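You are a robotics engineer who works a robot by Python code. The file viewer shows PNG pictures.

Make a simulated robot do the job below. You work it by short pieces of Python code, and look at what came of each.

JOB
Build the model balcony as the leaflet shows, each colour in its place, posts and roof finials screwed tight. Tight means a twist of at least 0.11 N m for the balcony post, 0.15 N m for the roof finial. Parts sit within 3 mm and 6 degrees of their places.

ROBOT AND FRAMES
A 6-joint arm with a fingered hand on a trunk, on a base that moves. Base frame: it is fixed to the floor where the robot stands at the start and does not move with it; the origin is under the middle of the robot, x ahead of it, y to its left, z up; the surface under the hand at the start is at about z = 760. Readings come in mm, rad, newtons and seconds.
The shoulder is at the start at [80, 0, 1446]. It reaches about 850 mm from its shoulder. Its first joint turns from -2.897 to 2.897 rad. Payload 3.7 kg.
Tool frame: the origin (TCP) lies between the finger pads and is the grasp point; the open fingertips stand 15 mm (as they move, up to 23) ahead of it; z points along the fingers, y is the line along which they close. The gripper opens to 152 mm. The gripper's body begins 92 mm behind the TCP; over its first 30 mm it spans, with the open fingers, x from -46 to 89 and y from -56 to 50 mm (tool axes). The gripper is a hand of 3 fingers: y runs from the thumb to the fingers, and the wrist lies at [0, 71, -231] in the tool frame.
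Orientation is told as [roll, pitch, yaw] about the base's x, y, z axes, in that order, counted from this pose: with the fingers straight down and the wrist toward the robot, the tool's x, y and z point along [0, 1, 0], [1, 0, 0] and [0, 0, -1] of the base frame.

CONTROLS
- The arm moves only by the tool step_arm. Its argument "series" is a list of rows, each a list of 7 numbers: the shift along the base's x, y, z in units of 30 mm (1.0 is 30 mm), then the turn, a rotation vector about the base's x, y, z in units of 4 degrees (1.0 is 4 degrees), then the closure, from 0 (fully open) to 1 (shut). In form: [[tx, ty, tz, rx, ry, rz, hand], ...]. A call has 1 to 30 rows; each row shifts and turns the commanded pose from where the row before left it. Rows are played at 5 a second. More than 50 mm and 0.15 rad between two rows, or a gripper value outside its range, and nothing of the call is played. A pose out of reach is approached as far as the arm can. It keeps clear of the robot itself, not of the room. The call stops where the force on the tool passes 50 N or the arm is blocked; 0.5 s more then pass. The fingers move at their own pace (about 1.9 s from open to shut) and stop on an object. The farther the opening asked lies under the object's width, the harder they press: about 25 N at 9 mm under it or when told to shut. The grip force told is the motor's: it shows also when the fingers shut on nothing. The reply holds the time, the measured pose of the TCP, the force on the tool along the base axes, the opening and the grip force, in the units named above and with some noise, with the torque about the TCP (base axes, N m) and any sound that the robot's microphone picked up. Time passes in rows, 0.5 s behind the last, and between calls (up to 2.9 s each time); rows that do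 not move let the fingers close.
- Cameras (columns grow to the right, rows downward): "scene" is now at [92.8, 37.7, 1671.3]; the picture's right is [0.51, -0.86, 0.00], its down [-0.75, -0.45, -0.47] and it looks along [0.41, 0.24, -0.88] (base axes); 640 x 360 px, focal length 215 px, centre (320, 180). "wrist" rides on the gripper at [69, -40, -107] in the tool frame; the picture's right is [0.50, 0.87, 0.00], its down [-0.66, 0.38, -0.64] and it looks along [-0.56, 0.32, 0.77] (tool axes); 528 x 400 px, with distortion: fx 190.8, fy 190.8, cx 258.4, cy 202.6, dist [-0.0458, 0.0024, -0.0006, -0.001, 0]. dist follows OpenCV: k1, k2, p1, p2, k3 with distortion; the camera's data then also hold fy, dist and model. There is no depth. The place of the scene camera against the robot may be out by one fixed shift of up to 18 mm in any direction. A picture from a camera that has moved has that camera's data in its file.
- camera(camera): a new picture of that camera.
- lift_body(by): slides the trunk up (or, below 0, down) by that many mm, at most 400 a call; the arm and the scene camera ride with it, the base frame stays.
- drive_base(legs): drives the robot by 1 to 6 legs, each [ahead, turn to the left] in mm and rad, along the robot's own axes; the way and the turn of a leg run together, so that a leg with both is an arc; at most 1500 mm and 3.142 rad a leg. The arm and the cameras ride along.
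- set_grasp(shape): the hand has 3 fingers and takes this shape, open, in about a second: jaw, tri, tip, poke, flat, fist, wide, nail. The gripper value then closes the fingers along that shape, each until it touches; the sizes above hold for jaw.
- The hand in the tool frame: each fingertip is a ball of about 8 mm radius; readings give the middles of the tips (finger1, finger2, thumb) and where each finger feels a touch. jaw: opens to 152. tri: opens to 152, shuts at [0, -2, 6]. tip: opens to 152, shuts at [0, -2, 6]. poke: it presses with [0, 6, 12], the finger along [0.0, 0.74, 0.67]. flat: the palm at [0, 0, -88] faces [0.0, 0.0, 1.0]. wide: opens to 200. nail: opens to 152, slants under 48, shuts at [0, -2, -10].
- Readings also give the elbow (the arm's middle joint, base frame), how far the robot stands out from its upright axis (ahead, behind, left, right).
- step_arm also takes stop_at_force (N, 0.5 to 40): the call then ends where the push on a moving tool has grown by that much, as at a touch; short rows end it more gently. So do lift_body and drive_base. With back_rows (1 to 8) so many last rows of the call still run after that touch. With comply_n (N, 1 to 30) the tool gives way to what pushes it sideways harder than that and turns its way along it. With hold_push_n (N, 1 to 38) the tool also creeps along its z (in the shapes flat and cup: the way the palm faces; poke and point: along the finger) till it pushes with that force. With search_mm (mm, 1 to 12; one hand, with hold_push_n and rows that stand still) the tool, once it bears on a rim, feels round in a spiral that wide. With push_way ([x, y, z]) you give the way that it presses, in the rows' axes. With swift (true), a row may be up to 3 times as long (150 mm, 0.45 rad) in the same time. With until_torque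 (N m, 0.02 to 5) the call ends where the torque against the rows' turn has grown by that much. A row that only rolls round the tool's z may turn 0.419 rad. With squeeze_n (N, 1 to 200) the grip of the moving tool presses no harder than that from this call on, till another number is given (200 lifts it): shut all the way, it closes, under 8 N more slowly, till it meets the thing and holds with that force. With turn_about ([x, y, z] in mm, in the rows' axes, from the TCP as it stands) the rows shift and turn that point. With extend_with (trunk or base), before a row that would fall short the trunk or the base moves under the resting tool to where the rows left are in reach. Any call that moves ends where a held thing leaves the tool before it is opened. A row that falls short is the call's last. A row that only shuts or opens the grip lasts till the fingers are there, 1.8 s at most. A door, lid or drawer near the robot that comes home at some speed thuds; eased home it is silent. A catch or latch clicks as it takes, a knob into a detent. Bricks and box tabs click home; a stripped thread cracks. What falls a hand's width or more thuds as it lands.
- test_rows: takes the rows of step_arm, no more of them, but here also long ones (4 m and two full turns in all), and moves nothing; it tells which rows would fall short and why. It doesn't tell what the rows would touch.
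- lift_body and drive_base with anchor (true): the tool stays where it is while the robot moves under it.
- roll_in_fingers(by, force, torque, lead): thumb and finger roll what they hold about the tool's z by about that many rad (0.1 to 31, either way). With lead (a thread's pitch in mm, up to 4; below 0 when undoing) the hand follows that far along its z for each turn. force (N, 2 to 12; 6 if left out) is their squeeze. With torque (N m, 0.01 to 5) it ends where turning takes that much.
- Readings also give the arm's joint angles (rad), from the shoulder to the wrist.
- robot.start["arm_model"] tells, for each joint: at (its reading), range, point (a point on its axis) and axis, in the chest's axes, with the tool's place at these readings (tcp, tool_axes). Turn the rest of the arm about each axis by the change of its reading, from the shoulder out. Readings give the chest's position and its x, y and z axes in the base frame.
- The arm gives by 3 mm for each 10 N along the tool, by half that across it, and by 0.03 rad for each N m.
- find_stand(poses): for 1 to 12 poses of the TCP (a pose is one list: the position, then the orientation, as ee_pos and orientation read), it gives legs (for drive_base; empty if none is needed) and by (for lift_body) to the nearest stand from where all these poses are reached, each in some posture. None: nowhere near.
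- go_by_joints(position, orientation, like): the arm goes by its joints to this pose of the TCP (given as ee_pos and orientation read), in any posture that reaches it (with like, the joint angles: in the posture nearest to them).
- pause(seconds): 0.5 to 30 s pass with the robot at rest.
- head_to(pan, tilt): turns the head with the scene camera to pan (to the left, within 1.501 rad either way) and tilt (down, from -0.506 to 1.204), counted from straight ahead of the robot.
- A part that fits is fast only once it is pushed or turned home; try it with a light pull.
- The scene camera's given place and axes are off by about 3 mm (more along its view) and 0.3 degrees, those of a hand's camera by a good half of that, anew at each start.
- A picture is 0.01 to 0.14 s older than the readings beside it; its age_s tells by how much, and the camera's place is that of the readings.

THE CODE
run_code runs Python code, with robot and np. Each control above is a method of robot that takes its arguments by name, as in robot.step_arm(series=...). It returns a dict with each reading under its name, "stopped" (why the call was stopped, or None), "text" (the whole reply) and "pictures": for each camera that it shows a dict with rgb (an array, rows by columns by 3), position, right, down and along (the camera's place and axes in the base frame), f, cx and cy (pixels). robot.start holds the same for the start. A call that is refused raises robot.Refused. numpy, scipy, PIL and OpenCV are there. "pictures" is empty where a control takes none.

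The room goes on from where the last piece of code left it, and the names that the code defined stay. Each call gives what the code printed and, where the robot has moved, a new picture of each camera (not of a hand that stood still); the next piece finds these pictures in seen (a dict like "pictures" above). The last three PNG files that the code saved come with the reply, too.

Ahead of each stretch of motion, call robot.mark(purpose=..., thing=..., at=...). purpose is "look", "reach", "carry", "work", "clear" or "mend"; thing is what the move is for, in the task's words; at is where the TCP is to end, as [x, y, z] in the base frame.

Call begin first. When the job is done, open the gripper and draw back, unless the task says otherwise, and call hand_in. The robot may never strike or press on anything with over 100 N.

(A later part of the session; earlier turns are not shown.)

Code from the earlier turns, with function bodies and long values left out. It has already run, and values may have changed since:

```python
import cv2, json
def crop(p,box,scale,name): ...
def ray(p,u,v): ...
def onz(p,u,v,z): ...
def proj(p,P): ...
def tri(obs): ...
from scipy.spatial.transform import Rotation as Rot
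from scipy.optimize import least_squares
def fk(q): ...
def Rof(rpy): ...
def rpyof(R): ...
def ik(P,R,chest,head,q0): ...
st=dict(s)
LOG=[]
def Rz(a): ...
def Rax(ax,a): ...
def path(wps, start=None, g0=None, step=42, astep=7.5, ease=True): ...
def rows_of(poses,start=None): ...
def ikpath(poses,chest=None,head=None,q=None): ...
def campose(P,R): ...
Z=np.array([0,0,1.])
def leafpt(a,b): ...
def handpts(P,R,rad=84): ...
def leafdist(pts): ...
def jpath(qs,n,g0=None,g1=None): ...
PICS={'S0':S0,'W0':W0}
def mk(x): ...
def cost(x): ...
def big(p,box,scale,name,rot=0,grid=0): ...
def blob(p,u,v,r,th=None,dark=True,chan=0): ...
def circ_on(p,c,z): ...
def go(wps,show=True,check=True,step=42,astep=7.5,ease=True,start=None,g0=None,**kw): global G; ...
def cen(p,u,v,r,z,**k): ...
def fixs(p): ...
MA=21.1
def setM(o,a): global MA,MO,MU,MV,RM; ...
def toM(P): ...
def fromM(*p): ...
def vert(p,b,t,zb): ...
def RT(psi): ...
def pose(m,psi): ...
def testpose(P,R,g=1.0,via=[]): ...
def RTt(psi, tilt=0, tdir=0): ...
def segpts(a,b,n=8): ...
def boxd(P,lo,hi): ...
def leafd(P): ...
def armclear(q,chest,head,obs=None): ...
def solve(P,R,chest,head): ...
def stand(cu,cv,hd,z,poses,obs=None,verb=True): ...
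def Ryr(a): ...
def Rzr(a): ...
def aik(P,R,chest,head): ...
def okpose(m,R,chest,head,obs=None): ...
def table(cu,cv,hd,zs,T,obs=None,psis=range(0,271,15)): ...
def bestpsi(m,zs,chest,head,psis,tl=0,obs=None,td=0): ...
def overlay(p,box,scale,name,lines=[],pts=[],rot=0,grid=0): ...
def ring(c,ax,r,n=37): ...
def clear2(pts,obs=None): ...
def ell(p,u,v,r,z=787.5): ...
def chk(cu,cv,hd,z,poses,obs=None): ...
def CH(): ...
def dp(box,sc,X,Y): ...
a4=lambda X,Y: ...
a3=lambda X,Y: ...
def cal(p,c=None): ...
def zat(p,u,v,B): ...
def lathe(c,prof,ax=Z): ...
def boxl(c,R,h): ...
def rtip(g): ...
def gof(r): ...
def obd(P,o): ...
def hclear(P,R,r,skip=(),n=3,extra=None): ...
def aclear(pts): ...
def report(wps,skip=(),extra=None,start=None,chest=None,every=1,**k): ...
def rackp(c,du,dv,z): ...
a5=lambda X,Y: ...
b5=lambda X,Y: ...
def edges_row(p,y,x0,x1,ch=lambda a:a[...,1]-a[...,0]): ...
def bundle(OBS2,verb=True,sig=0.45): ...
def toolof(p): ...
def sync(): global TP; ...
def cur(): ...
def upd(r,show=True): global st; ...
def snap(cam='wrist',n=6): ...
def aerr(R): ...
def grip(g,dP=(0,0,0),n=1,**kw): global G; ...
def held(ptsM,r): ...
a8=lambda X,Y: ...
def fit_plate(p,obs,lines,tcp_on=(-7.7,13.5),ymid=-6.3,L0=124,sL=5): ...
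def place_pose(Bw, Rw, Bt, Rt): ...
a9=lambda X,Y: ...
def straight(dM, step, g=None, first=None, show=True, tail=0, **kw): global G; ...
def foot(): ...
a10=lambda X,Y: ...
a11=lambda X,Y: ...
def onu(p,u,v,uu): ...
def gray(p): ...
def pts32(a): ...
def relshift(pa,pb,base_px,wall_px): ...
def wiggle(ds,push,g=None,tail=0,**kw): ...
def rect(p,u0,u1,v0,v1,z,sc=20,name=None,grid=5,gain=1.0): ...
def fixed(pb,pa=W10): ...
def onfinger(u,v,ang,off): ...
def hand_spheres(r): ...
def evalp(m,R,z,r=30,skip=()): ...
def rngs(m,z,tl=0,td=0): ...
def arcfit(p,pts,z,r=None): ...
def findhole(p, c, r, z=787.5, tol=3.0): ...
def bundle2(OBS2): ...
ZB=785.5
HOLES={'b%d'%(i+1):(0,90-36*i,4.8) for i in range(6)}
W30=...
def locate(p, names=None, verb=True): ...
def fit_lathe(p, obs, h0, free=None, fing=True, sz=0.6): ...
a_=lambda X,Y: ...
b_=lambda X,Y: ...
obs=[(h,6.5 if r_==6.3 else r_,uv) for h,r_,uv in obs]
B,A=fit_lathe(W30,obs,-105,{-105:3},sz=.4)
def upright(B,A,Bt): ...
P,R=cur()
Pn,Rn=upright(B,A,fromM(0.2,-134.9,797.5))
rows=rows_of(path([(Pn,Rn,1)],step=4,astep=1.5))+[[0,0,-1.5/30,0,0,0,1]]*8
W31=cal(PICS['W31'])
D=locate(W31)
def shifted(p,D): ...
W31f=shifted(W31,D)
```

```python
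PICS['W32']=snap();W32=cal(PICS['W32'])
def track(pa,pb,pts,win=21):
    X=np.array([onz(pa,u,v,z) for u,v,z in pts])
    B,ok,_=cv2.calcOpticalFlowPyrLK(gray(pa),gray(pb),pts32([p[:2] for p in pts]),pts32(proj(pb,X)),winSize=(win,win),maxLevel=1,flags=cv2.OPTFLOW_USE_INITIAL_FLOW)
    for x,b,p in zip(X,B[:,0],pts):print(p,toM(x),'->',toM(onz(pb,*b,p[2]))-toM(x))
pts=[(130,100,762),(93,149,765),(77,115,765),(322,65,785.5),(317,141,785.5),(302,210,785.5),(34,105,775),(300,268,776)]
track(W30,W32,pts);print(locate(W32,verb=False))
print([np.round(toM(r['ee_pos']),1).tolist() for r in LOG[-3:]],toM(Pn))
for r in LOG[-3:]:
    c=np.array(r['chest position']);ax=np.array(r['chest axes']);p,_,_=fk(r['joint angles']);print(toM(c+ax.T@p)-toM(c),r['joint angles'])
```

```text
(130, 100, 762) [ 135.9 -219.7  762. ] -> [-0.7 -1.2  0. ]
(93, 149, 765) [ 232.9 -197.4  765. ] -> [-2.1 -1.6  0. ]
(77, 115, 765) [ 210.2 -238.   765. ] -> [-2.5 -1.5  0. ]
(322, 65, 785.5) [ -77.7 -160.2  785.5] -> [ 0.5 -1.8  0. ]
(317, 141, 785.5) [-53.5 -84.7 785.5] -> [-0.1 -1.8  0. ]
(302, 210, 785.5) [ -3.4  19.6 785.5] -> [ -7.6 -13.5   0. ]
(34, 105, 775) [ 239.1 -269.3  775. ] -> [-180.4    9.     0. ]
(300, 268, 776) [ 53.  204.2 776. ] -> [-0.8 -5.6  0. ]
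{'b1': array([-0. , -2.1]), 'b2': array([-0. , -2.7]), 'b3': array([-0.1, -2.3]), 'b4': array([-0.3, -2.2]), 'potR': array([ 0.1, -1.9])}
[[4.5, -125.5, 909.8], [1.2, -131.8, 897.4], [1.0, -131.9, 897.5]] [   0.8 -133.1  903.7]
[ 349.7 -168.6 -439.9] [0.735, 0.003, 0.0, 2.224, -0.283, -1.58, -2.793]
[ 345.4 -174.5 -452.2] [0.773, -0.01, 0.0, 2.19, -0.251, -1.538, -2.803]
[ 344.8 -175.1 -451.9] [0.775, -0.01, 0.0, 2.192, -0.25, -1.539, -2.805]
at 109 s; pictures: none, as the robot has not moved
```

```python
robot.mark(purpose='work',thing='balcony post',at=fromM(0,-135,892).tolist())
r=upd(robot.step_arm(series=[[0,0,0,0,0,0,1]]*3,comply_n=1))
PICS['W33']=snap();W33=cal(PICS['W33']);D=locate(W33);print(aerr(Rn))
overlay(shifted(W33,D),(235,100,295,290),7,'a.png',lathe(fromM(0.2,-134.8,789),[(0,10),(53.7,10),(156,6.5),(166.7,2.5)]))
```

```text
t 109.3 M [   1.  -132.1  895.3] F [ 3.6  3.5 -1.5] T [-0.0, -0.03, 0.01] w 11.3 gf 11.7 stop: None
    mean force: [2.52, 3.89, -0.98] | fingertips: [[10.6, 6.5, 4.7], [-8.5, 4.5, 6.2], [-0.2, -14.5, 4.6]] | touch: [[7.4, 2.9, 5.3], [-2.9, 2.2, 6.5], [1.4, -7.6, 5.1]]
{'b1': [-0.0, -2.1], 'b2': [-0.1, -2.7], 'b3': [-0.2, -2.3], 'b4': [-0.3, -2.2], 'potR': [0.1, -1.9]}
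[0.1, -0.22, -0.25]
at 109 s; pictures: scene, wrist, a.png
```

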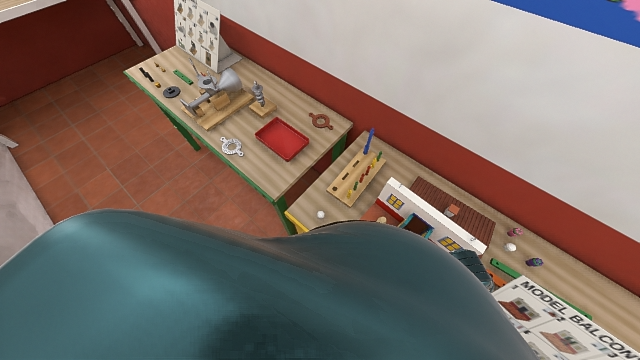

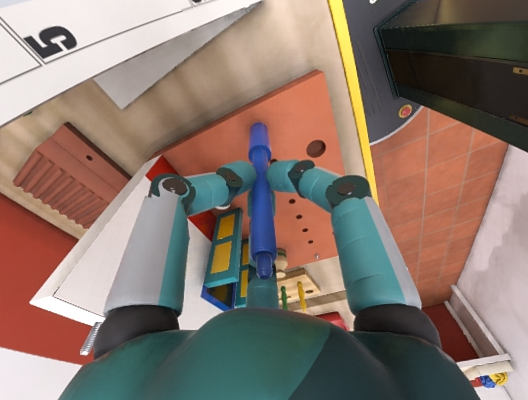

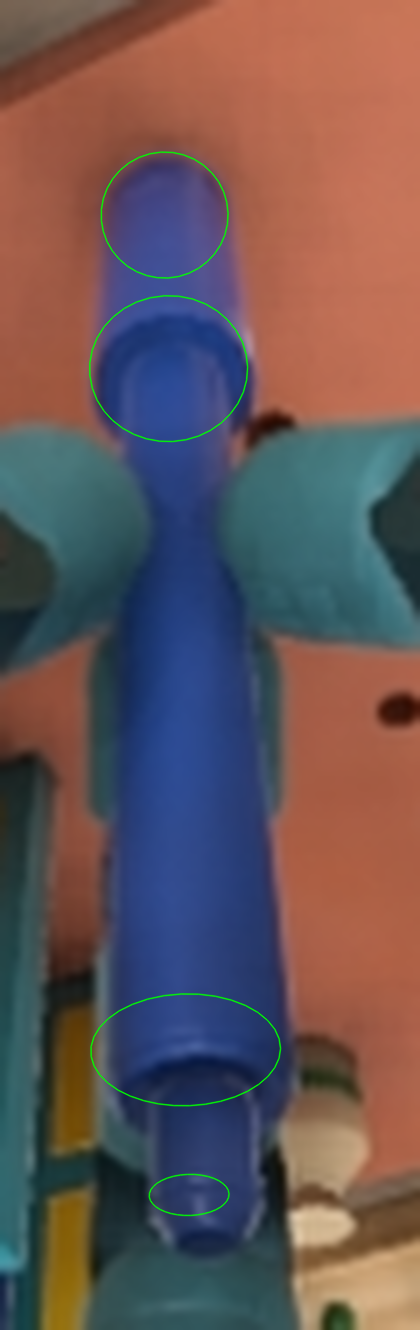

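```python
big(W33,(235,100,295,180),14,'a.png',grid=5);big(W33,(235,225,295,290),14,'b.png',grid=5)
p=shifted(W33,D)
ob=[(166.7,0,b_(413,738)),(156,6.5,b_(216,420)),(156,6.5,b_(592,420)),(53.7,10,a_(186,770)),(53.7,10,a_(514,770)),(53.7,10,a_(350,628)),(0,10,a_(335,308)),(0,10,a_(243,352)),(0,10,a_(433,352))]
def fit_abs(p,ob,x0,tilt=False,prior=None):
    def f(x):
        B=fromM(x[:3]);A=RM@np.r_[x[3:5],1] if tilt else Z;A=A/np.linalg.norm(A);r=[]
        for h,rad,uv in ob:
            C=B+A*h
            if rad==0:r+=list(proj(p,C)[0]-uv)
            else:
                o,d=ray(p,*uv);X=o+d*((C-o)@A)/(d@A);r.append((np.linalg.norm(X-C)-rad)/(np.linalg.norm(X-o)/191))
        if prior is not None:r+=list((x[:2]-prior)*2)
        return np.array(r)
    o=least_squares(f,np.r_[x0,0,0] if tilt else x0);print(o.x[:3],np.degrees(o.x[3:]),np.round(o.fun,1));return o.x
fit_abs(p,ob,np.array([0,-135,789.]));fit_abs(p,ob,np.array([0,-135,789.]),True,np.array([.2,-134.8]))
P,R=toolof(PICS['W33']);print('tcp in map',toM(P)-np.r_[np.median(list(D.values()),0),0])
```

```text
[  -0.6 -134.3  792.3] [] [-0.1  0.2 -0.5 -0.3  0.4  0.1 -0.9  0.7  0.6  0.2]
[   0.  -134.7  790.6] [0.2 1.1] [ 0.1  0.   0.3  0.2  0.   0.7 -0.6  0.2 -0.2  0.4 -0.4  0.3]
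tcp in map [   1.2 -129.9  895.3]
at 109 s; pictures: a.png, b.png
```

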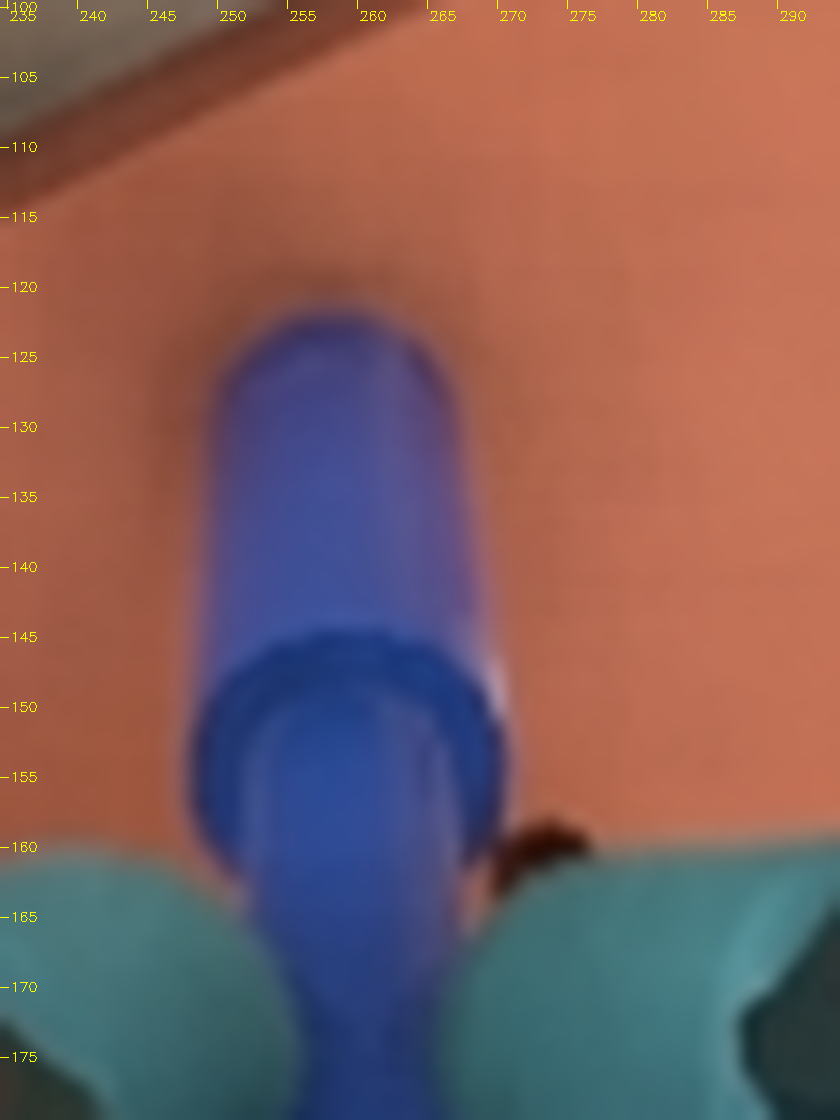

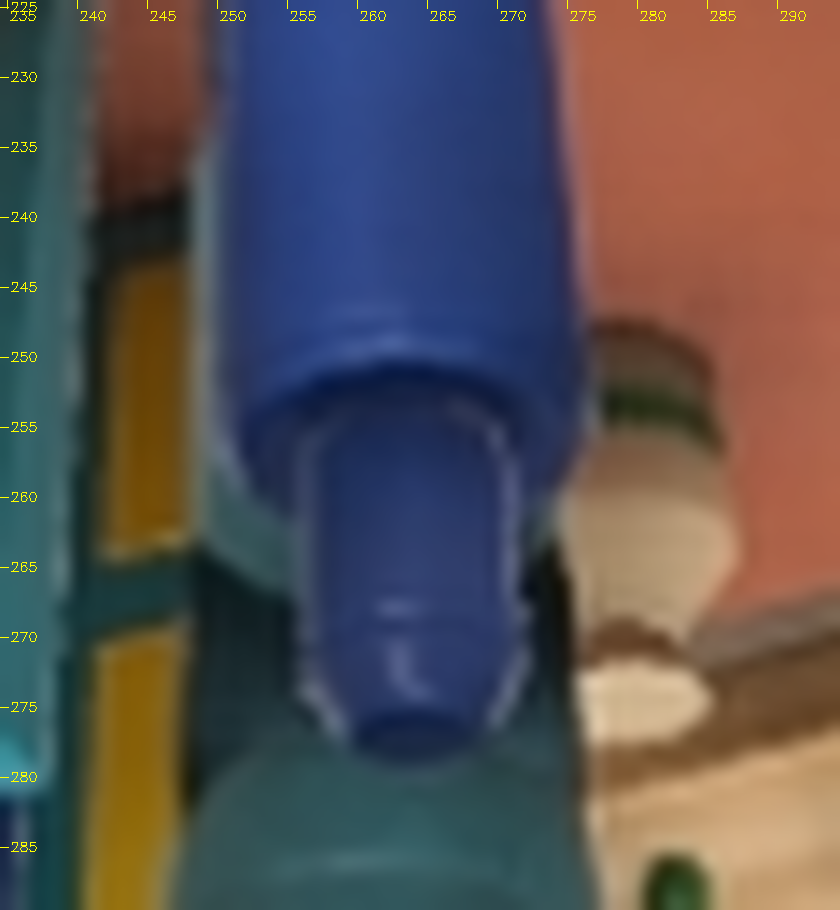

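```python
g1=gof(19)
r=upd(robot.step_arm(series=[[0,0,0,0,0,0,g1],[*(RM@[-1.5,-3.2,0]/30).tolist(),0,0,0,g1]]));G=g1
PICS['W34']=snap();W34=cal(PICS['W34']);D=locate(W34)
overlay(shifted(W34,D),(235,100,295,290),7,'a.png',lathe(fromM(0,-134.7,791.5),[(0,10),(53.7,10),(156,6.5),(166.7,2.5)]))
```

```text
t 111.2 M [  -1.6 -135.5  895.4] F [ 0.6  0.1 -1.5] T [-0.02, 0.01, -0.01] w 20.6 gf 0.0 stop: None
    fingertips: [[16.2, 7.6, 6.2], [-16.4, 8.3, 6.1], [0.3, -19.4, 5.9]]
{'b1': [0.5, -1.0], 'b2': [0.4, -1.4], 'b3': [0.1, -1.5], 'b4': [0.4, -1.0]}
at 111 s; pictures: scene, wrist, a.png
```

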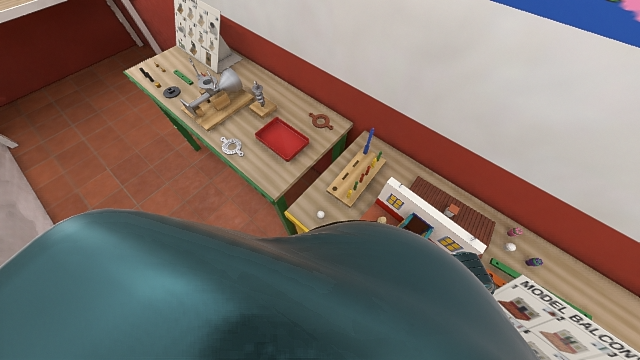

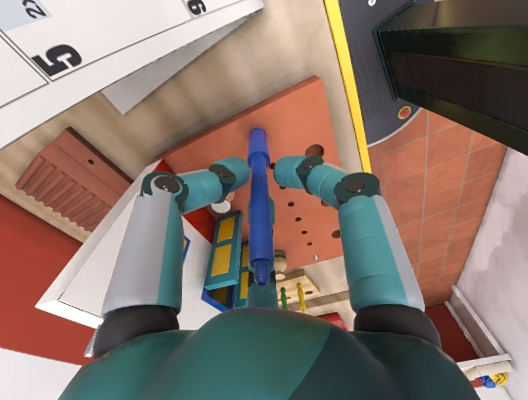

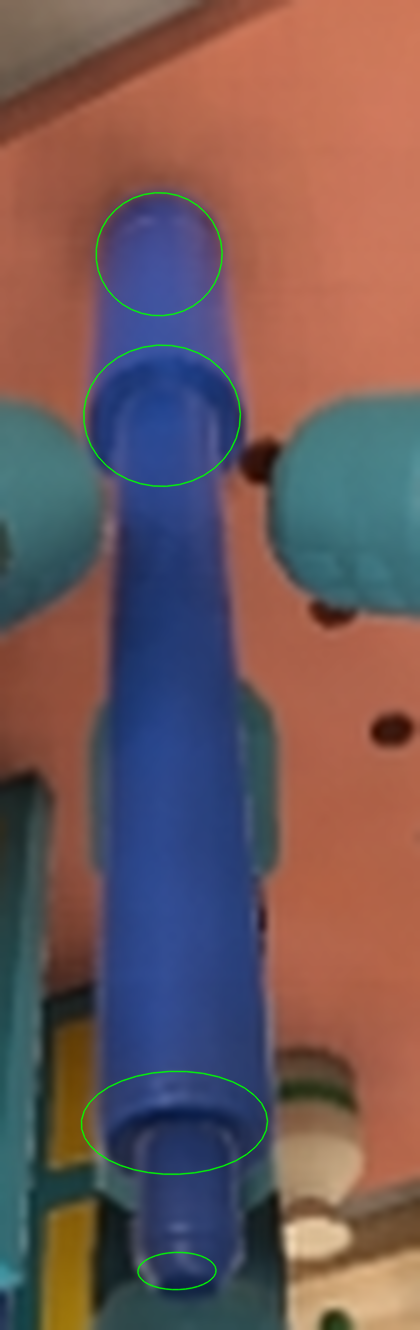

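```python
r=upd(robot.roll_in_fingers(by=12.5,force=8,torque=0.16,lead=1.0));print(r['text'])
PICS['W35']=snap();W35=cal(PICS['W35']);D=locate(W35)
overlay(shifted(W35,D),(235,100,295,290),7,'a.png',lathe(fromM(0,-134.7,791.5),[(0,10),(53.7,10),(156,6.5),(166.7,2.5)]))
```

```text
t 175.0 M [   0.1 -134.8  890.6] F [-0.7 -0.3 -0.9] T [-0.01, 0.03, 0.01] w 14.0 gf 0.0 stop: None
    mean force: [-0.12, 0.23, -0.27] | fingertips: [[14.1, 8.7, 6.5], [-14.2, 7.9, 6.4], [-0.2, -15.2, 5.6]] | fingers rolled: 5.411 | strokes: 10
time_s: 175.0
ee_pos: [556.8, 10.0, 892.2]
orientation: [-0.01, -0.007, 1.828]
force: [-0.6, -0.5, -0.9]
mean force: [-0.12, 0.23, -0.27]
ft_torque: [-0.02, 0.02, 0.01]
gripper_width: 14.0
grasp_force: 0.0
shape: tip
fingertips: [[14.1, 8.7, 6.5], [-14.2, 7.9, 6.4], [-0.2, -15.2, 5.6]]
joint angles: [0.663, 0.073, 0.0, 2.068, -0.665, -1.81, -2.169]
elbow: [297.5, 92.4, 1011.4]
trunk travel left (down, up): [-709.0, 131.0]
robot x, y, heading: [173.9, 48.3, 0.59]
stands out: [373.0, 268.0, 304.0, 312.0]
chest position: [172.5, 51.9, 1348.4]
chest axes: [[0.83, 0.5577, 0.0], [-0.5577, 0.83, 0.0], [0.0, 0.0, 1.0]]
head pan, tilt: [0.541, 1.077]
fingers rolled: 5.411
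strokes: 10
{'b1': [-0.5, -1.5], 'b2': [-0.7, -1.4], 'b5': [-0.6, -0.5], 'b6': [-0.5, -0.4], 'potL': [-0.4, -1.7], 'potM': [-0.3, -1.0], 'potR': [-0.3, -0.5]}
at 175 s; pictures: scene, wrist, a.png
```

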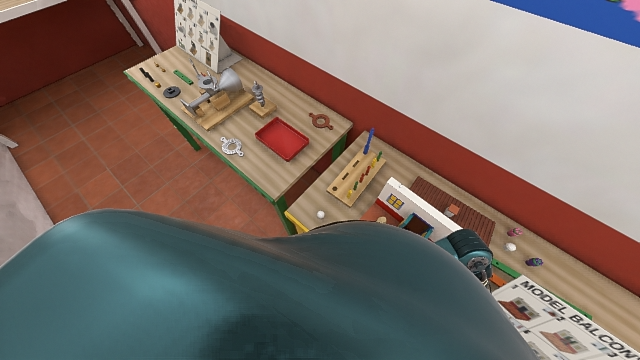

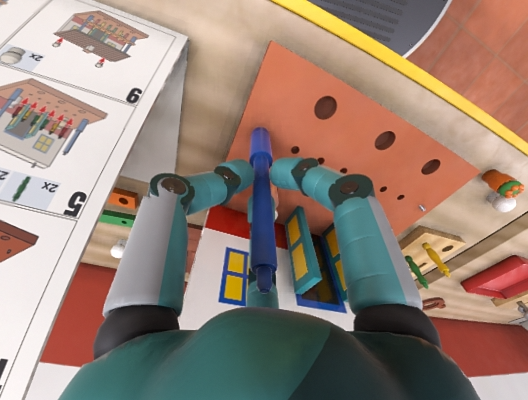

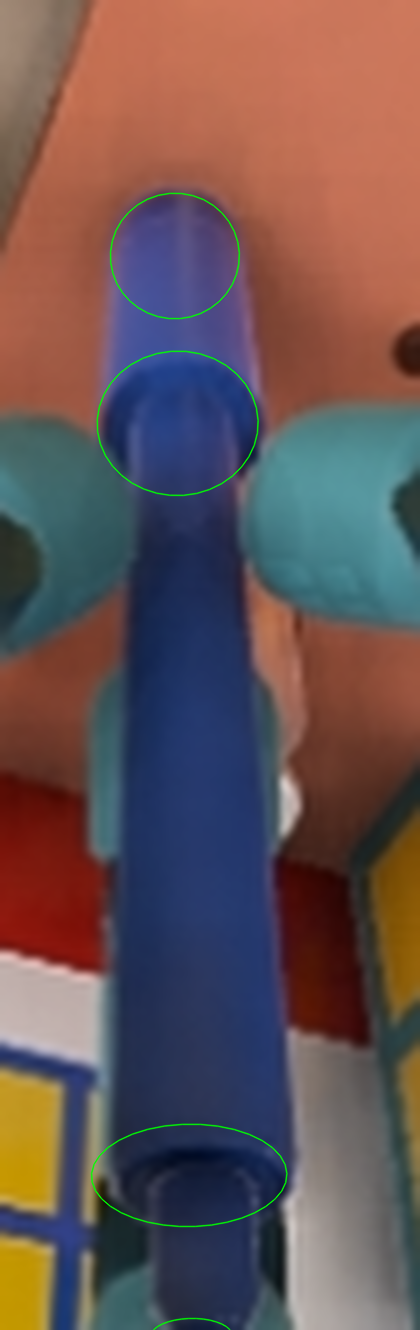

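```python
def locate3(p,verb=True):
    # correct the camera's place in x, y, z and its turn about z from the holes
    D=locate(p,verb=False);X=np.array([fromM(*HOLES[n][:2],ZB) for n in D]);uv=proj(p,[fromM(*(np.array(HOLES[n][:2])+d),ZB) for n,d in D.items()])
    def mk(x):
        q=cal(p,np.r_[0,0,0,x[3:]]);q['position']=q['position']+RM@x[:3];return q
    o=least_squares(lambda x:np.r_[((proj(mk(x),X)-uv)/.12).ravel(),x[:3]/1.2,x[3:]/.08],np.zeros(6),loss='soft_l1')
    if verb:print('n',len(D),'corr',np.round(o.x,2).tolist(),'rms px',round(float(np.std(o.fun[:-6])*.12),2))
    q=mk(o.x);q['corr']=o.x[:3];return q
big(PICS['W34'],(240,240,285,300),14,'a.png',grid=5);big(PICS['W35'],(240,240,285,300),14,'b.png',grid=5)
L34,L35=locate3(W34),locate3(W35)
c,h=CH()
for m in((0,-134.8,891),(0,134.8,891),(0,-134.8,880),(0,134.8,880)):
  for z in(1350,1420,1475):
    ok=[psi for psi in range(-60,200,2) if aik(fromM(m),RT(psi),np.r_[c[:2],z],h)[1]>.04];seg=np.split(ok,np.where(np.diff(ok)>2)[0]+1);print(m,z,[(int(s_[0]),int(s_[-1])) for s_ in seg])
```

```text
n 4 corr [-0.34, 0.69, 0.42, -0.0, 0.02, -0.01] rms px 0.08
n 7 corr [0.2, -0.13, 1.1, -0.01, 0.03, 0.04] rms px 0.05
(0, -134.8, 891) 1350 [(68, 134), (154, 198)]
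(0, -134.8, 891) 1420 [(50, 134), (152, 198)]
(0, -134.8, 891) 1475 [(32, 136), (152, 198)]
(0, 134.8, 891) 1350 [(124, 186)]
(0, 134.8, 891) 1420 [(106, 188)]
(0, 134.8, 891) 1475 [(-60, -58), (90, 188)]
(0, -134.8, 880) 1350 [(66, 134), (154, 198)]
(0, -134.8, 880) 1420 [(46, 136), (152, 198)]
(0, -134.8, 880) 1475 [(26, 136), (152, 198)]
(0, 134.8, 880) 1350 [(122, 186)]
(0, 134.8, 880) 1420 [(102, 188)]
(0, 134.8, 880) 1475 [(-60, -54), (86, 188)]
at 175 s; pictures: a.png, b.png
```

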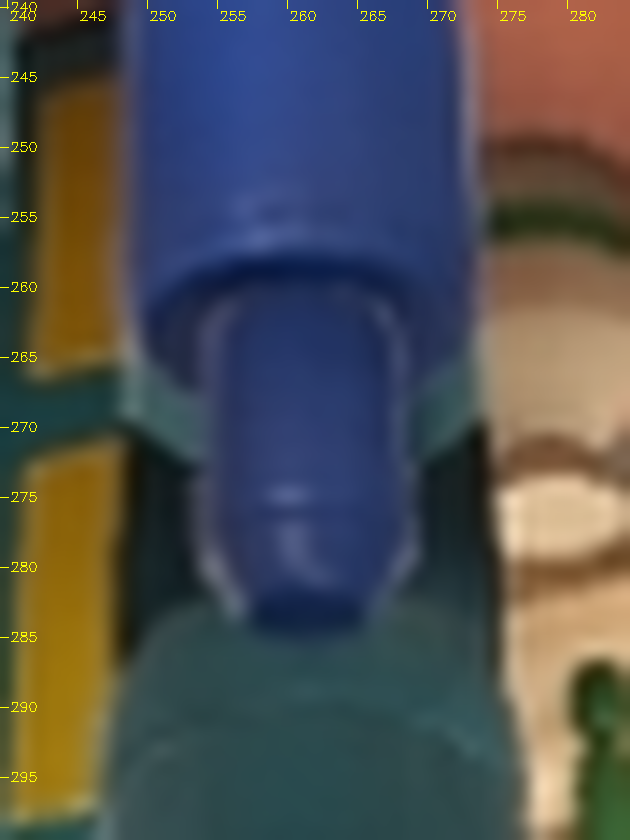

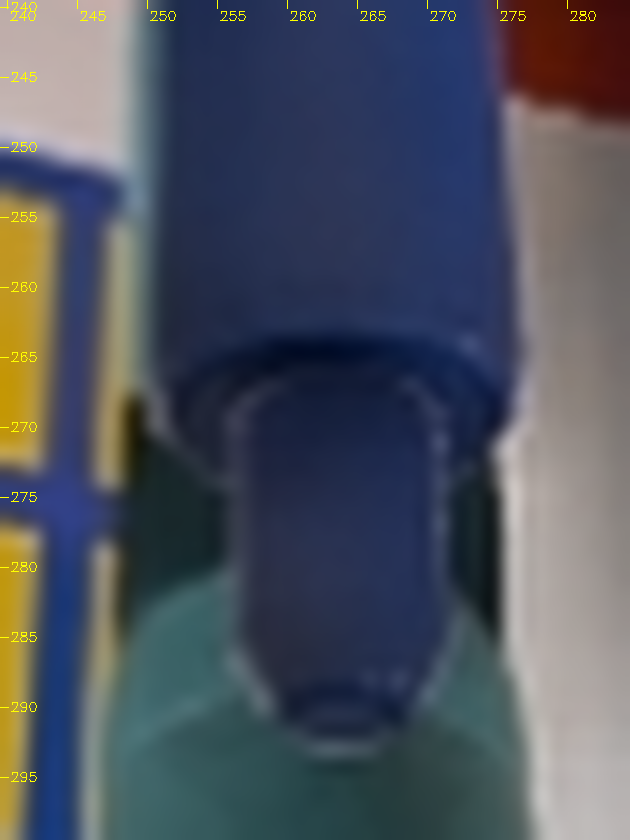

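```python
SR_=fromM(0.1,-134.7,0)
print(zat(L34,261.3,283.2,SR_),zat(L35,263.6,290.7,SR_))
for L_,pts in((L34,[(258.3,127.7),(259,150.6)]),(L35,[(259.7,126.6),(260.3,151.2)])):
    out=[]
    for uv in pts:
        o,d=ray(L_,*uv);n=(o-SR_)[:2];n/=np.linalg.norm(n);out.append(zat(L_,*uv,SR_+np.r_[n*10,0]))
    print(out)
big(PICS['W34'],(243,118,278,168),14,'a.png',grid=5);big(PICS['W35'],(243,118,278,168),14,'b.png',grid=5)
```

```text
(np.float64(959.4), np.float64(0.5)) (np.float64(959.0), np.float64(0.1))
[(np.float64(792.7), np.float64(1.2)), (np.float64(848.2), np.float64(1.1))]
[(np.float64(788.7), np.float64(0.2)), (np.float64(847.4), np.float64(0.2))]
at 175 s; pictures: a.png, b.png
```

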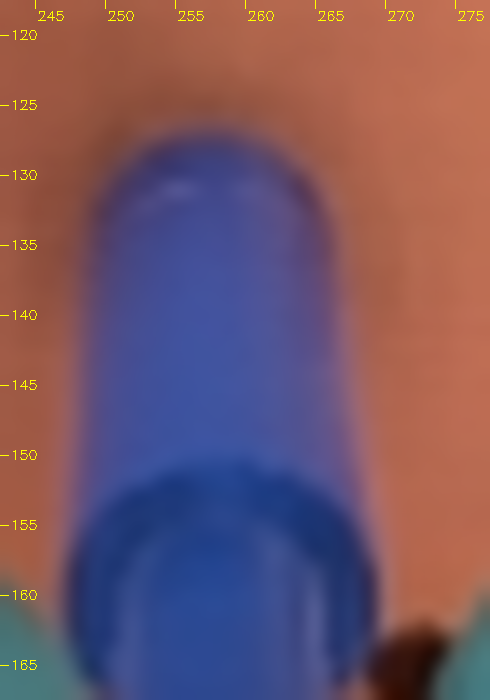

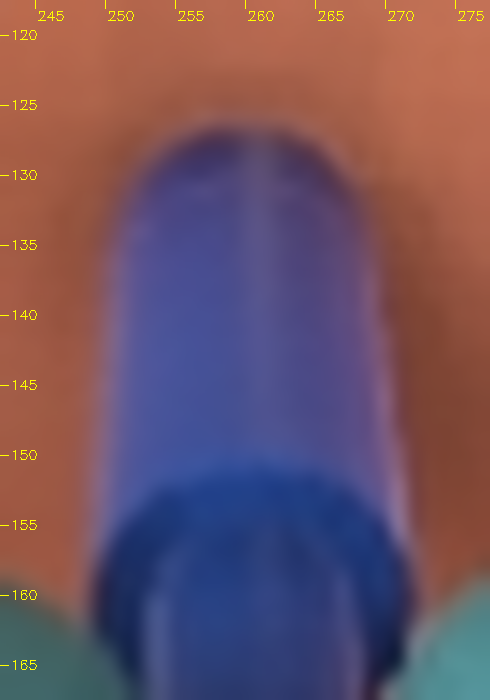

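```python
g1=gof(20);P,R=cur();Pc=fromM(0.1,-134.7,890)-RM@L35['corr']*[1,1,0]
r=go([(Pc+[0,0,0],RT(132),g1)],g0=g1,astep=8)
r=upd(robot.lift_body(by=126,anchor=True));print(CH(),aerr(RT(132)))
def look(name):
    PICS[name]=snap();p=locate3(cal(PICS[name]));P,R=toolof(PICS[name]);print('tcp in map',toM(P)+p['corr']);return p
p=look('W36');big(p,(235,110,295,300),5,'a.png',grid=10)
```

```text
t 176.9 M [  -0.1 -135.1  891. ] F [-0.1 -1.  -0.6] T [0.0, 0.0, 0.01] w 22.9 gf 0.0 stop: None
    fingertips: [[16.8, 10.1, 6.8], [-17.0, 10.9, 6.7], [-1.0, -19.8, 5.5]]
t 179.3 M [  -0.5 -135.1  890.5] F [-0.5 -0.8 -1.2] T [-0.01, -0.04, 0.02] w 22.9 gf 0.1 stop: None
    fingertips: [[16.8, 10.1, 6.8], [-17.0, 10.9, 6.7], [-1.0, -19.8, 5.5]]
(array([ 171.7,   52.4, 1472.5]), 0.5916360262890832) [-0.24, -0.02, -0.08]
n 7 corr [0.32, 1.14, 0.21, 0.01, -0.0, -0.01] rms px 0.06
tcp in map [  -0.1 -134.   890.7]
at 179 s; pictures: scene, wrist, a.png
```

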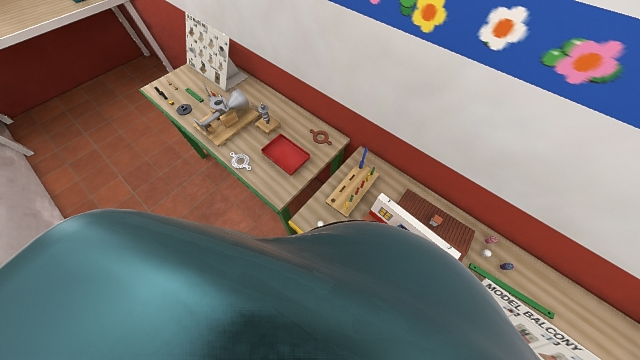

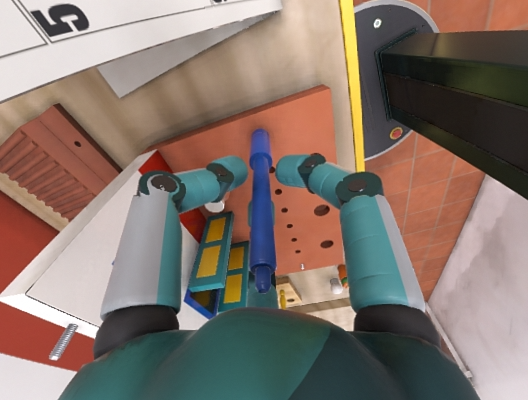

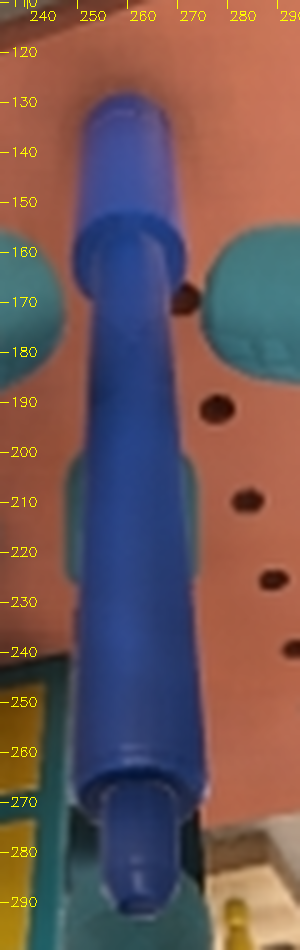

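```python
def rollrows(deg,n,g,dz=0.): return [[0,0,dz/n/30,0,0,deg/n/4,g] for i in range(n)]
r=grip(1.0,RM@[0.1,-.5,0]*0,n=0,squeeze_n=10)
r=upd(robot.step_arm(series=rollrows(-96,8,1,-.3),until_torque=0.1))
p=look('W37');print(aerr(RT(36)));big(p,(235,110,295,300),5,'a.png',grid=10)
```

```text
t 180.9 M [  -0.6 -133.1  891. ] F [-0.2  0.4 -0.4] T [0.02, -0.01, -0.01] w 8.9 gf 9.9 stop: None
    mean force: [0.09, 0.11, 0.2] | fingertips: [[9.4, 5.7, 5.8], [-11.6, 5.9, 6.4], [-0.5, -11.7, 6.3]] | touch: [[4.4, 2.7, 6.0], [-6.4, 4.7, 6.3], [-0.6, -6.7, 6.2]]
t 182.9 M [  -0.8 -133.8  889.5] F [-0.3  3.1  1.2] T [0.01, -0.01, 0.07] w 8.9 gf 10.2 stop: None
    fingertips: [[9.4, 5.7, 5.8], [-11.6, 5.9, 6.4], [-0.5, -11.7, 6.3]] | touch: [[6.5, 2.8, 6.0], [-5.9, 4.0, 6.7], [-0.2, -6.3, 6.2]]
n 7 corr [1.82, -1.82, 0.77, -0.04, 0.02, -0.12] rms px 0.04
tcp in map [   1.  -135.6  890.3]
[-0.09, 0.12, -0.21]
at 183 s; pictures: scene, wrist, a.png
```

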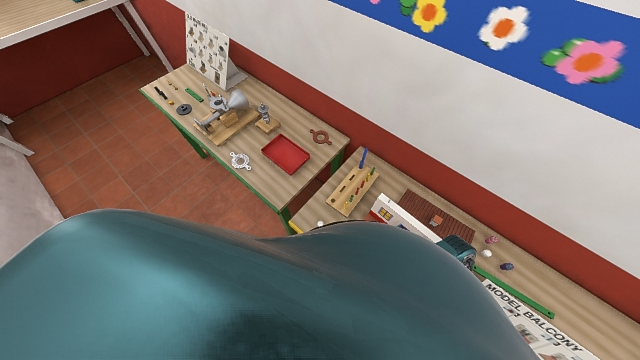

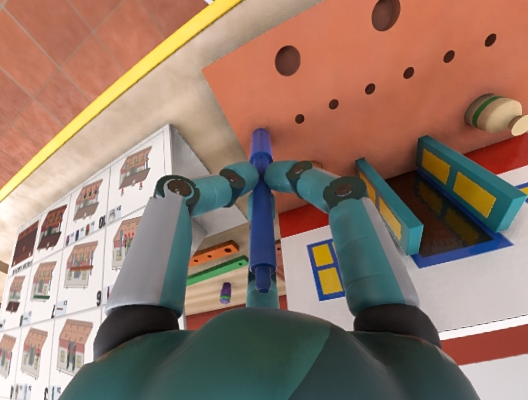

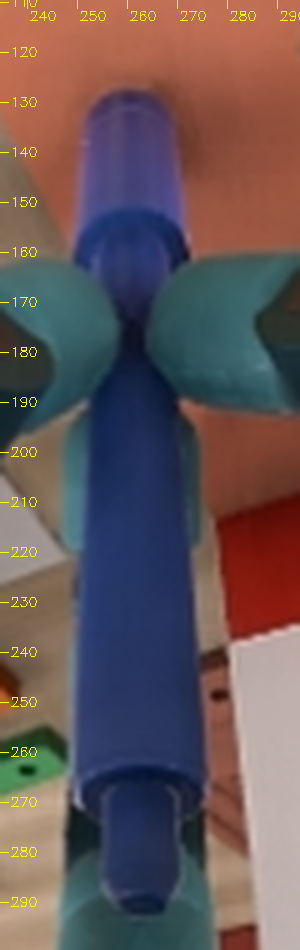

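```python
gO=gof(17.5)
def stroke(deg,tq=0.1,sq=10,n=6,dz=-.3):
    global G
    r=upd(robot.step_arm(series=[[0,0,0,0,0,0,gO]]+rollrows(deg,5,gO)+[[0,0,0,0,0,0,1]],squeeze_n=sq),False);gf=r['grasp_force'];t0=r['ft_torque'][2]
    r=upd(robot.step_arm(series=rollrows(-deg,n,1,dz),until_torque=tq),False);G=1
    print('t',r['time_s'],'gf',gf,r['grasp_force'],'Tz',t0,r['ft_torque'][2],'F',r['force'],'psi %.0f'%(np.degrees(rpyof(cur()[1])[2])-MA),toM(cur()[0]),r['stopped'],r.get('sound',''))
    return r
for i in range(4):
    r=stroke(96)
    if r['stopped']:break
p=look('W38');big(p,(240,240,285,300),14,'a.png',grid=5);big(PICS['W37'],(240,240,285,300),14,'b.png',grid=5)
```

```text
t 188.3 gf 6.7 10.5 Tz -0.02 0.02 F [0.6, 3.8, 0.5] psi 36 [   1.4 -133.6  890.6] None 
t 193.2 gf 7.4 9.9 Tz -0.01 0.01 F [-1.9, 1.4, 0.9] psi 36 [  -1.7 -133.8  890.8] None 
t 198.3 gf 6.9 10.5 Tz -0.02 0.01 F [2.1, 3.4, -0.2] psi 36 [   0.3 -133.9  891. ] None 
t 203.7 gf 7.4 9.7 Tz -0.03 0.0 F [-0.2, 2.0, -1.4] psi 36 [  -0.7 -131.9  891.2] None 
Traceback (most recent call last):
  File "code103", line 12, in <module>
    p=look('W38');big(p,(240,240,285,300),14,'a.png',grid=5);big(PICS['W37'],(240,240,285,300),14,'b.png',grid=5)
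  File "code101", line 6, in look
    PICS[name]=snap();p=locate3(cal(PICS[name]));P,R=toolof(PICS[name]);print('tcp in map',toM(P)+p['corr']);return p
                        ~~~~~~~^^^^^^^^^^^^^^^^^
  File "code99", line 5, in locate3
    D=locate(p,verb=False);X=np.array([fromM(*HOLES[n][:2],ZB) for n in D]);uv=proj(p,[fromM(*(np.array(HOLES[n][:2])+d),ZB) for n,d in D.items()])
                                                                               ~~~~^^^^^^^^^^^^^^^^^^^^^^^^^^^^^^^^^^^^^^^^^^^^^^^^^^^^^^^^^^^^^^^^
  File "code2", line 13, in proj
    P=np.atleast_2d(np.array(P,float))-p['position']
      ~~~~~~~~~~~~~~~~~~~~~~~~~~~~~~~~^~~~~~~~~~~~~~
ValueError: operands could not be broadcast together with shapes (1,0) (3,)
at 204 s; pictures: scene, wrist
```

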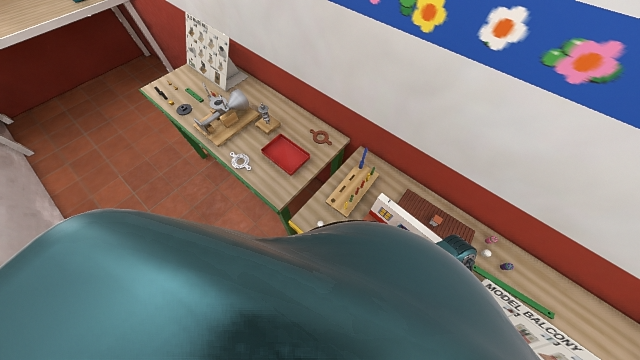

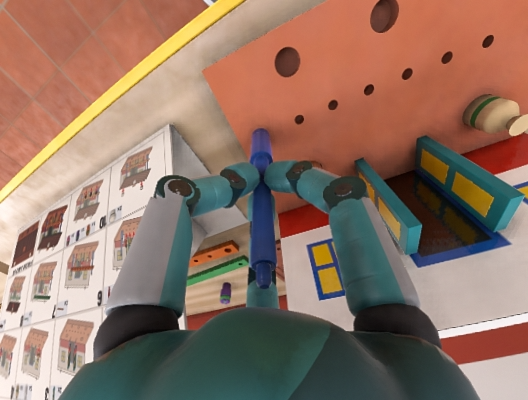

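```python
_fh=findhole
def findhole(p,c,r,z=785.5,tol=4.0):
    if (np.array(p['along'])@(fromM(c[0],c[1],z)-p['position']))<30:return None
    px=proj(p,fromM(c[0],c[1],z))[0]
    if not(0<px[0]<528 and 0<px[1]<400):return None
    sc=3;h=r+9;a=rect(p,c[0]-h,c[0]+h,c[1]-h,c[1]+h,z,sc,grid=10**6)[...,0].astype(np.float32)
    k=int((r+2.5)*sc);yy,xx=np.mgrid[-k:k+1,-k:k+1];T=(np.hypot(xx,yy)>r*sc).astype(np.float32)
    m=cv2.matchTemplate(a,T,cv2.TM_CCOEFF_NORMED);i,j=np.unravel_index(m.argmax(),m.shape)
    if m.max()<.6:return None
    return _fh(p,np.array([c[0]+h-(i+k)/sc,c[1]+h-(j+k)/sc]),r,z,2.0)
p=look('W38');p37=locate3(cal(PICS['W37']))
big(p,(240,240,285,300),14,'a.png',grid=5);big(PICS['W37'],(240,240,285,300),14,'b.png',grid=5)
```

```text
n 7 corr [0.73, -3.4, 0.42, -0.02, -0.01, -0.01] rms px 0.02
tcp in map [   0.  -135.3  891.6]
n 7 corr [1.81, -1.82, 0.78, -0.04, 0.02, -0.12] rms px 0.04
at 204 s; pictures: a.png, b.png
```

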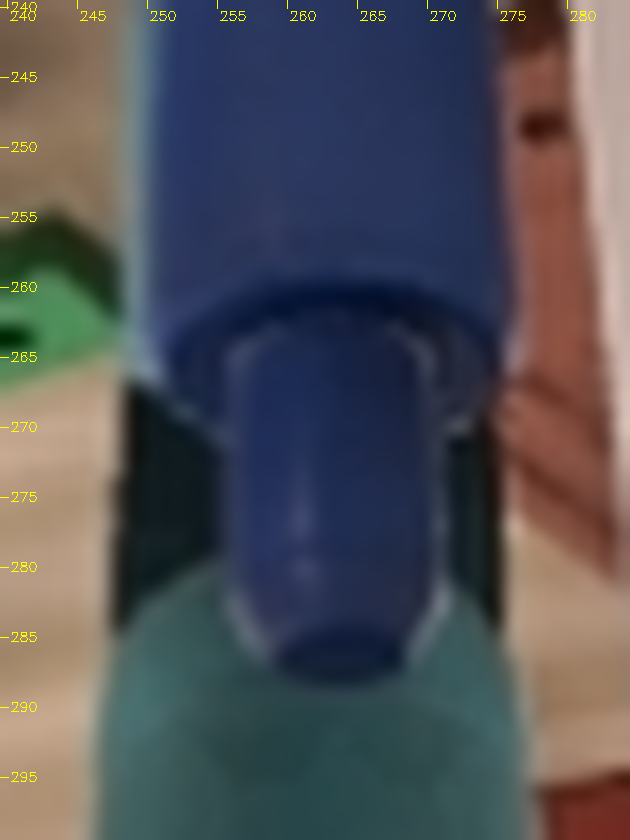

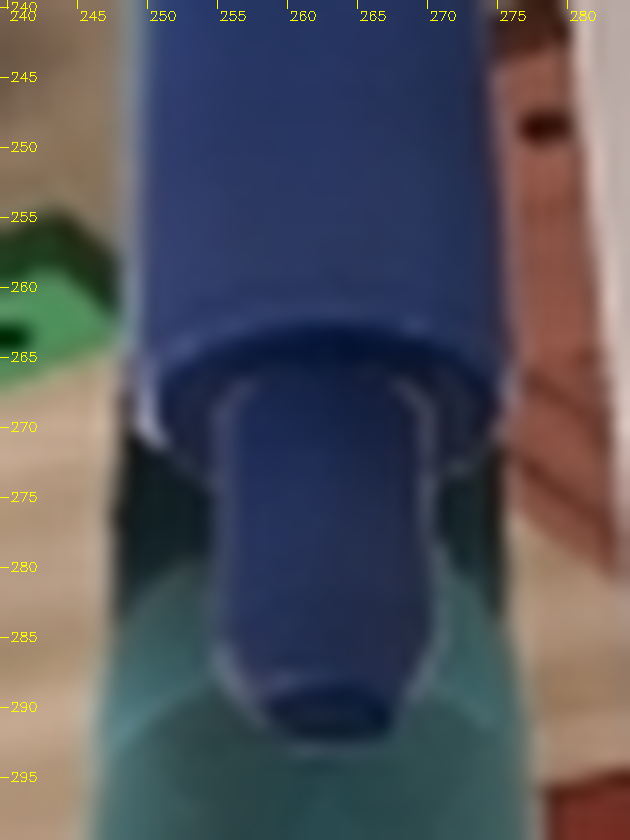

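```python
print(zat(p37,263,290.5,SR_),zat(p,263.7,286.3,SR_))
for i in range(6):
    r=stroke(96,tq=0.09)
    if r['stopped']:break
p=look('W39');big(p,(240,240,285,300),14,'a.png',grid=5)
```

```text
(np.float64(958.6), np.float64(0.3)) (np.float64(957.6), np.float64(0.2))
t 208.9 gf 7.2 10.3 Tz -0.03 0.01 F [0.9, 4.4, -0.3] psi 36 [  -1.4 -133.6  890.4] None 
t 213.9 gf 6.9 9.0 Tz 0.0 0.06 F [0.4, 0.8, -0.7] psi 36 [   0.3 -134.6  891.6] None 
t 219.0 gf 7.4 7.5 Tz -0.04 0.0 F [0.2, 1.1, 0.5] psi 36 [   0.5 -133.8  890.7] None 
t 223.8 gf 6.4 9.6 Tz -0.01 0.04 F [0.4, 4.0, -1.0] psi 36 [   1.7 -134.7  890.8] None 
t 228.9 gf 7.2 7.0 Tz -0.01 0.05 F [0.3, 2.0, -1.1] psi 36 [   0.9 -134.3  891.2] None 
t 233.9 gf 7.2 9.9 Tz -0.01 0.05 F [-1.6, 1.9, -0.5] psi 36 [  -0.7 -134.2  890.1] None 
n 7 corr [0.66, -1.32, 0.83, -0.02, 0.07, -0.26] rms px 0.03
tcp in map [  -0.  -135.5  890.9]
at 234 s; pictures: scene, wrist, a.png
```

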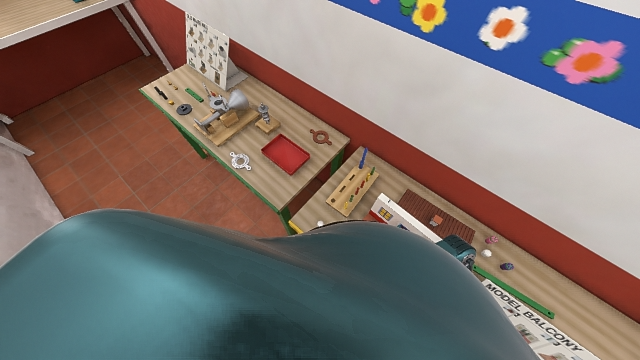

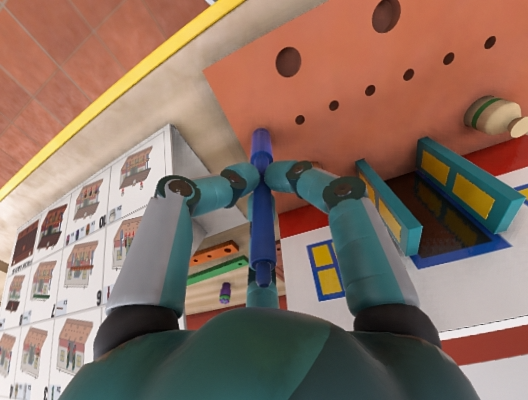

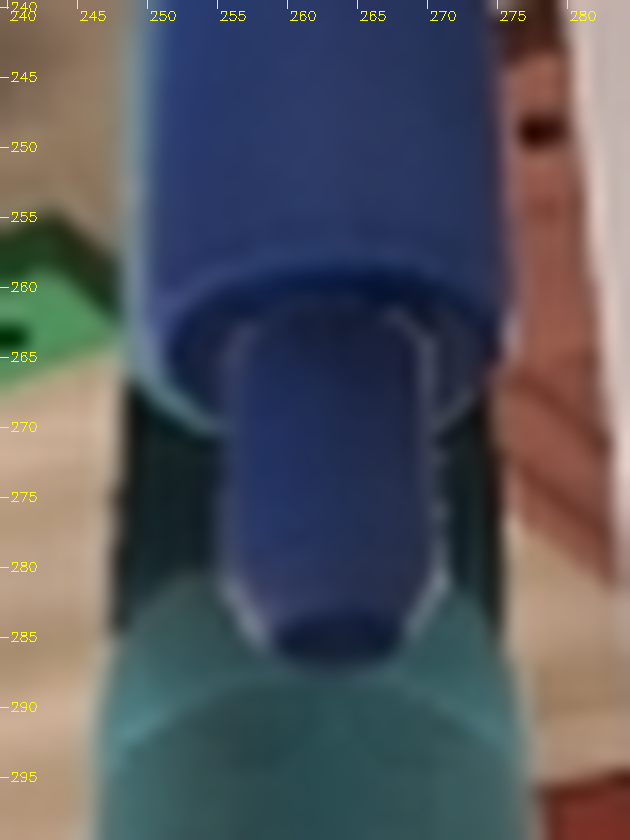

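```python
print(zat(p,263.5,285.1,SR_))
r=stroke(96,tq=0.14,sq=25,n=16)
print(r['text'])
```

```text
(np.float64(956.3), np.float64(0.1))
t 241.1 gf 17.9 25.2 Tz -0.04 0.04 F [-3.0, 2.8, 1.3] psi 36 [   0.6 -133.5  890.5] None 
time_s: 241.1
ee_pos: [557.3, 9.2, 890.6]
orientation: [0.003, 0.003, 0.993]
force: [-3.0, 2.8, 1.3]
ft_torque: [0.04, -0.01, 0.04]
gripper_width: 10.8
grasp_force: 25.2
shape: tip
fingertips: [[9.4, 5.2, 5.3], [-10.9, 5.5, 5.3], [0.2, -10.8, 5.0]]
touch: [[4.6, 3.5, 4.3], [-5.6, 3.8, 5.1], [-1.0, -6.7, 5.8]]
joint angles: [0.668, 0.18, 0.0, 1.443, -0.648, -1.929, -1.211]
elbow: [333.3, 87.8, 1140.3]
joints allow a turn about the tool's z of: [0.175, -1.745]
trunk travel left (down, up): [-835.0, 5.0]
robot x, y, heading: [173.9, 48.3, 0.59]
stands out: [423.0, 268.0, 304.0, 304.0]
chest position: [173.1, 52.3, 1472.7]
chest axes: [[0.83, 0.5578, -0.0001], [-0.5578, 0.83, -0.0002], [0.0, 0.0002, 1.0]]
head pan, tilt: [0.541, 1.077]
at 241 s; pictures: scene, wrist
```

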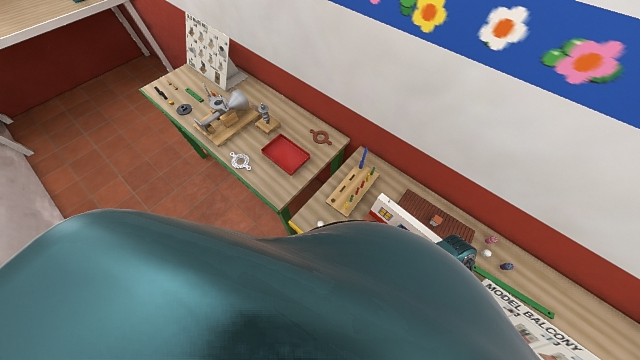

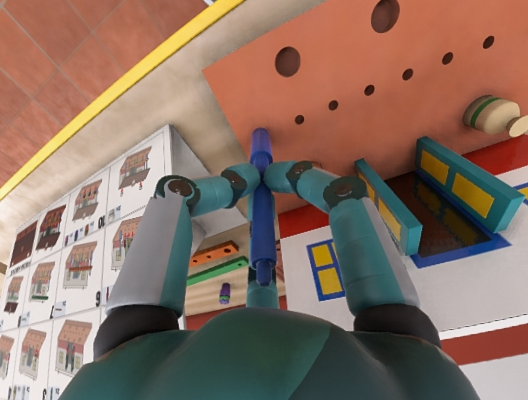

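```python
import inspect
print(cur())
```

```text
(array([556.9,  10.6, 890.5]), array([[-0.8,  0.5, -0. ],
       [ 0.5,  0.8, -0. ],
       [ 0. , -0. , -1. ]]))
at 241 s; pictures: none, as the robot has not moved
```

```python
p=look('pa')
print(gO,SR_)
big(p,(130,120,400,400),3,'a.png',0,True)
s=robot.camera(camera='scene')['pictures']['scene']
from PIL import Image
Image.fromarray(s['rgb']).resize((1280,720),Image.LANCZOS).save('s.png')
```

```text
n 7 corr [-0.06, -1.97, 0.22, -0.01, -0.02, 0.0] rms px 0.02
tcp in map [   0.6 -135.5  890.7]
0.875 [556.8   9.3   0. ]
at 241 s; pictures: a.png, s.png
```

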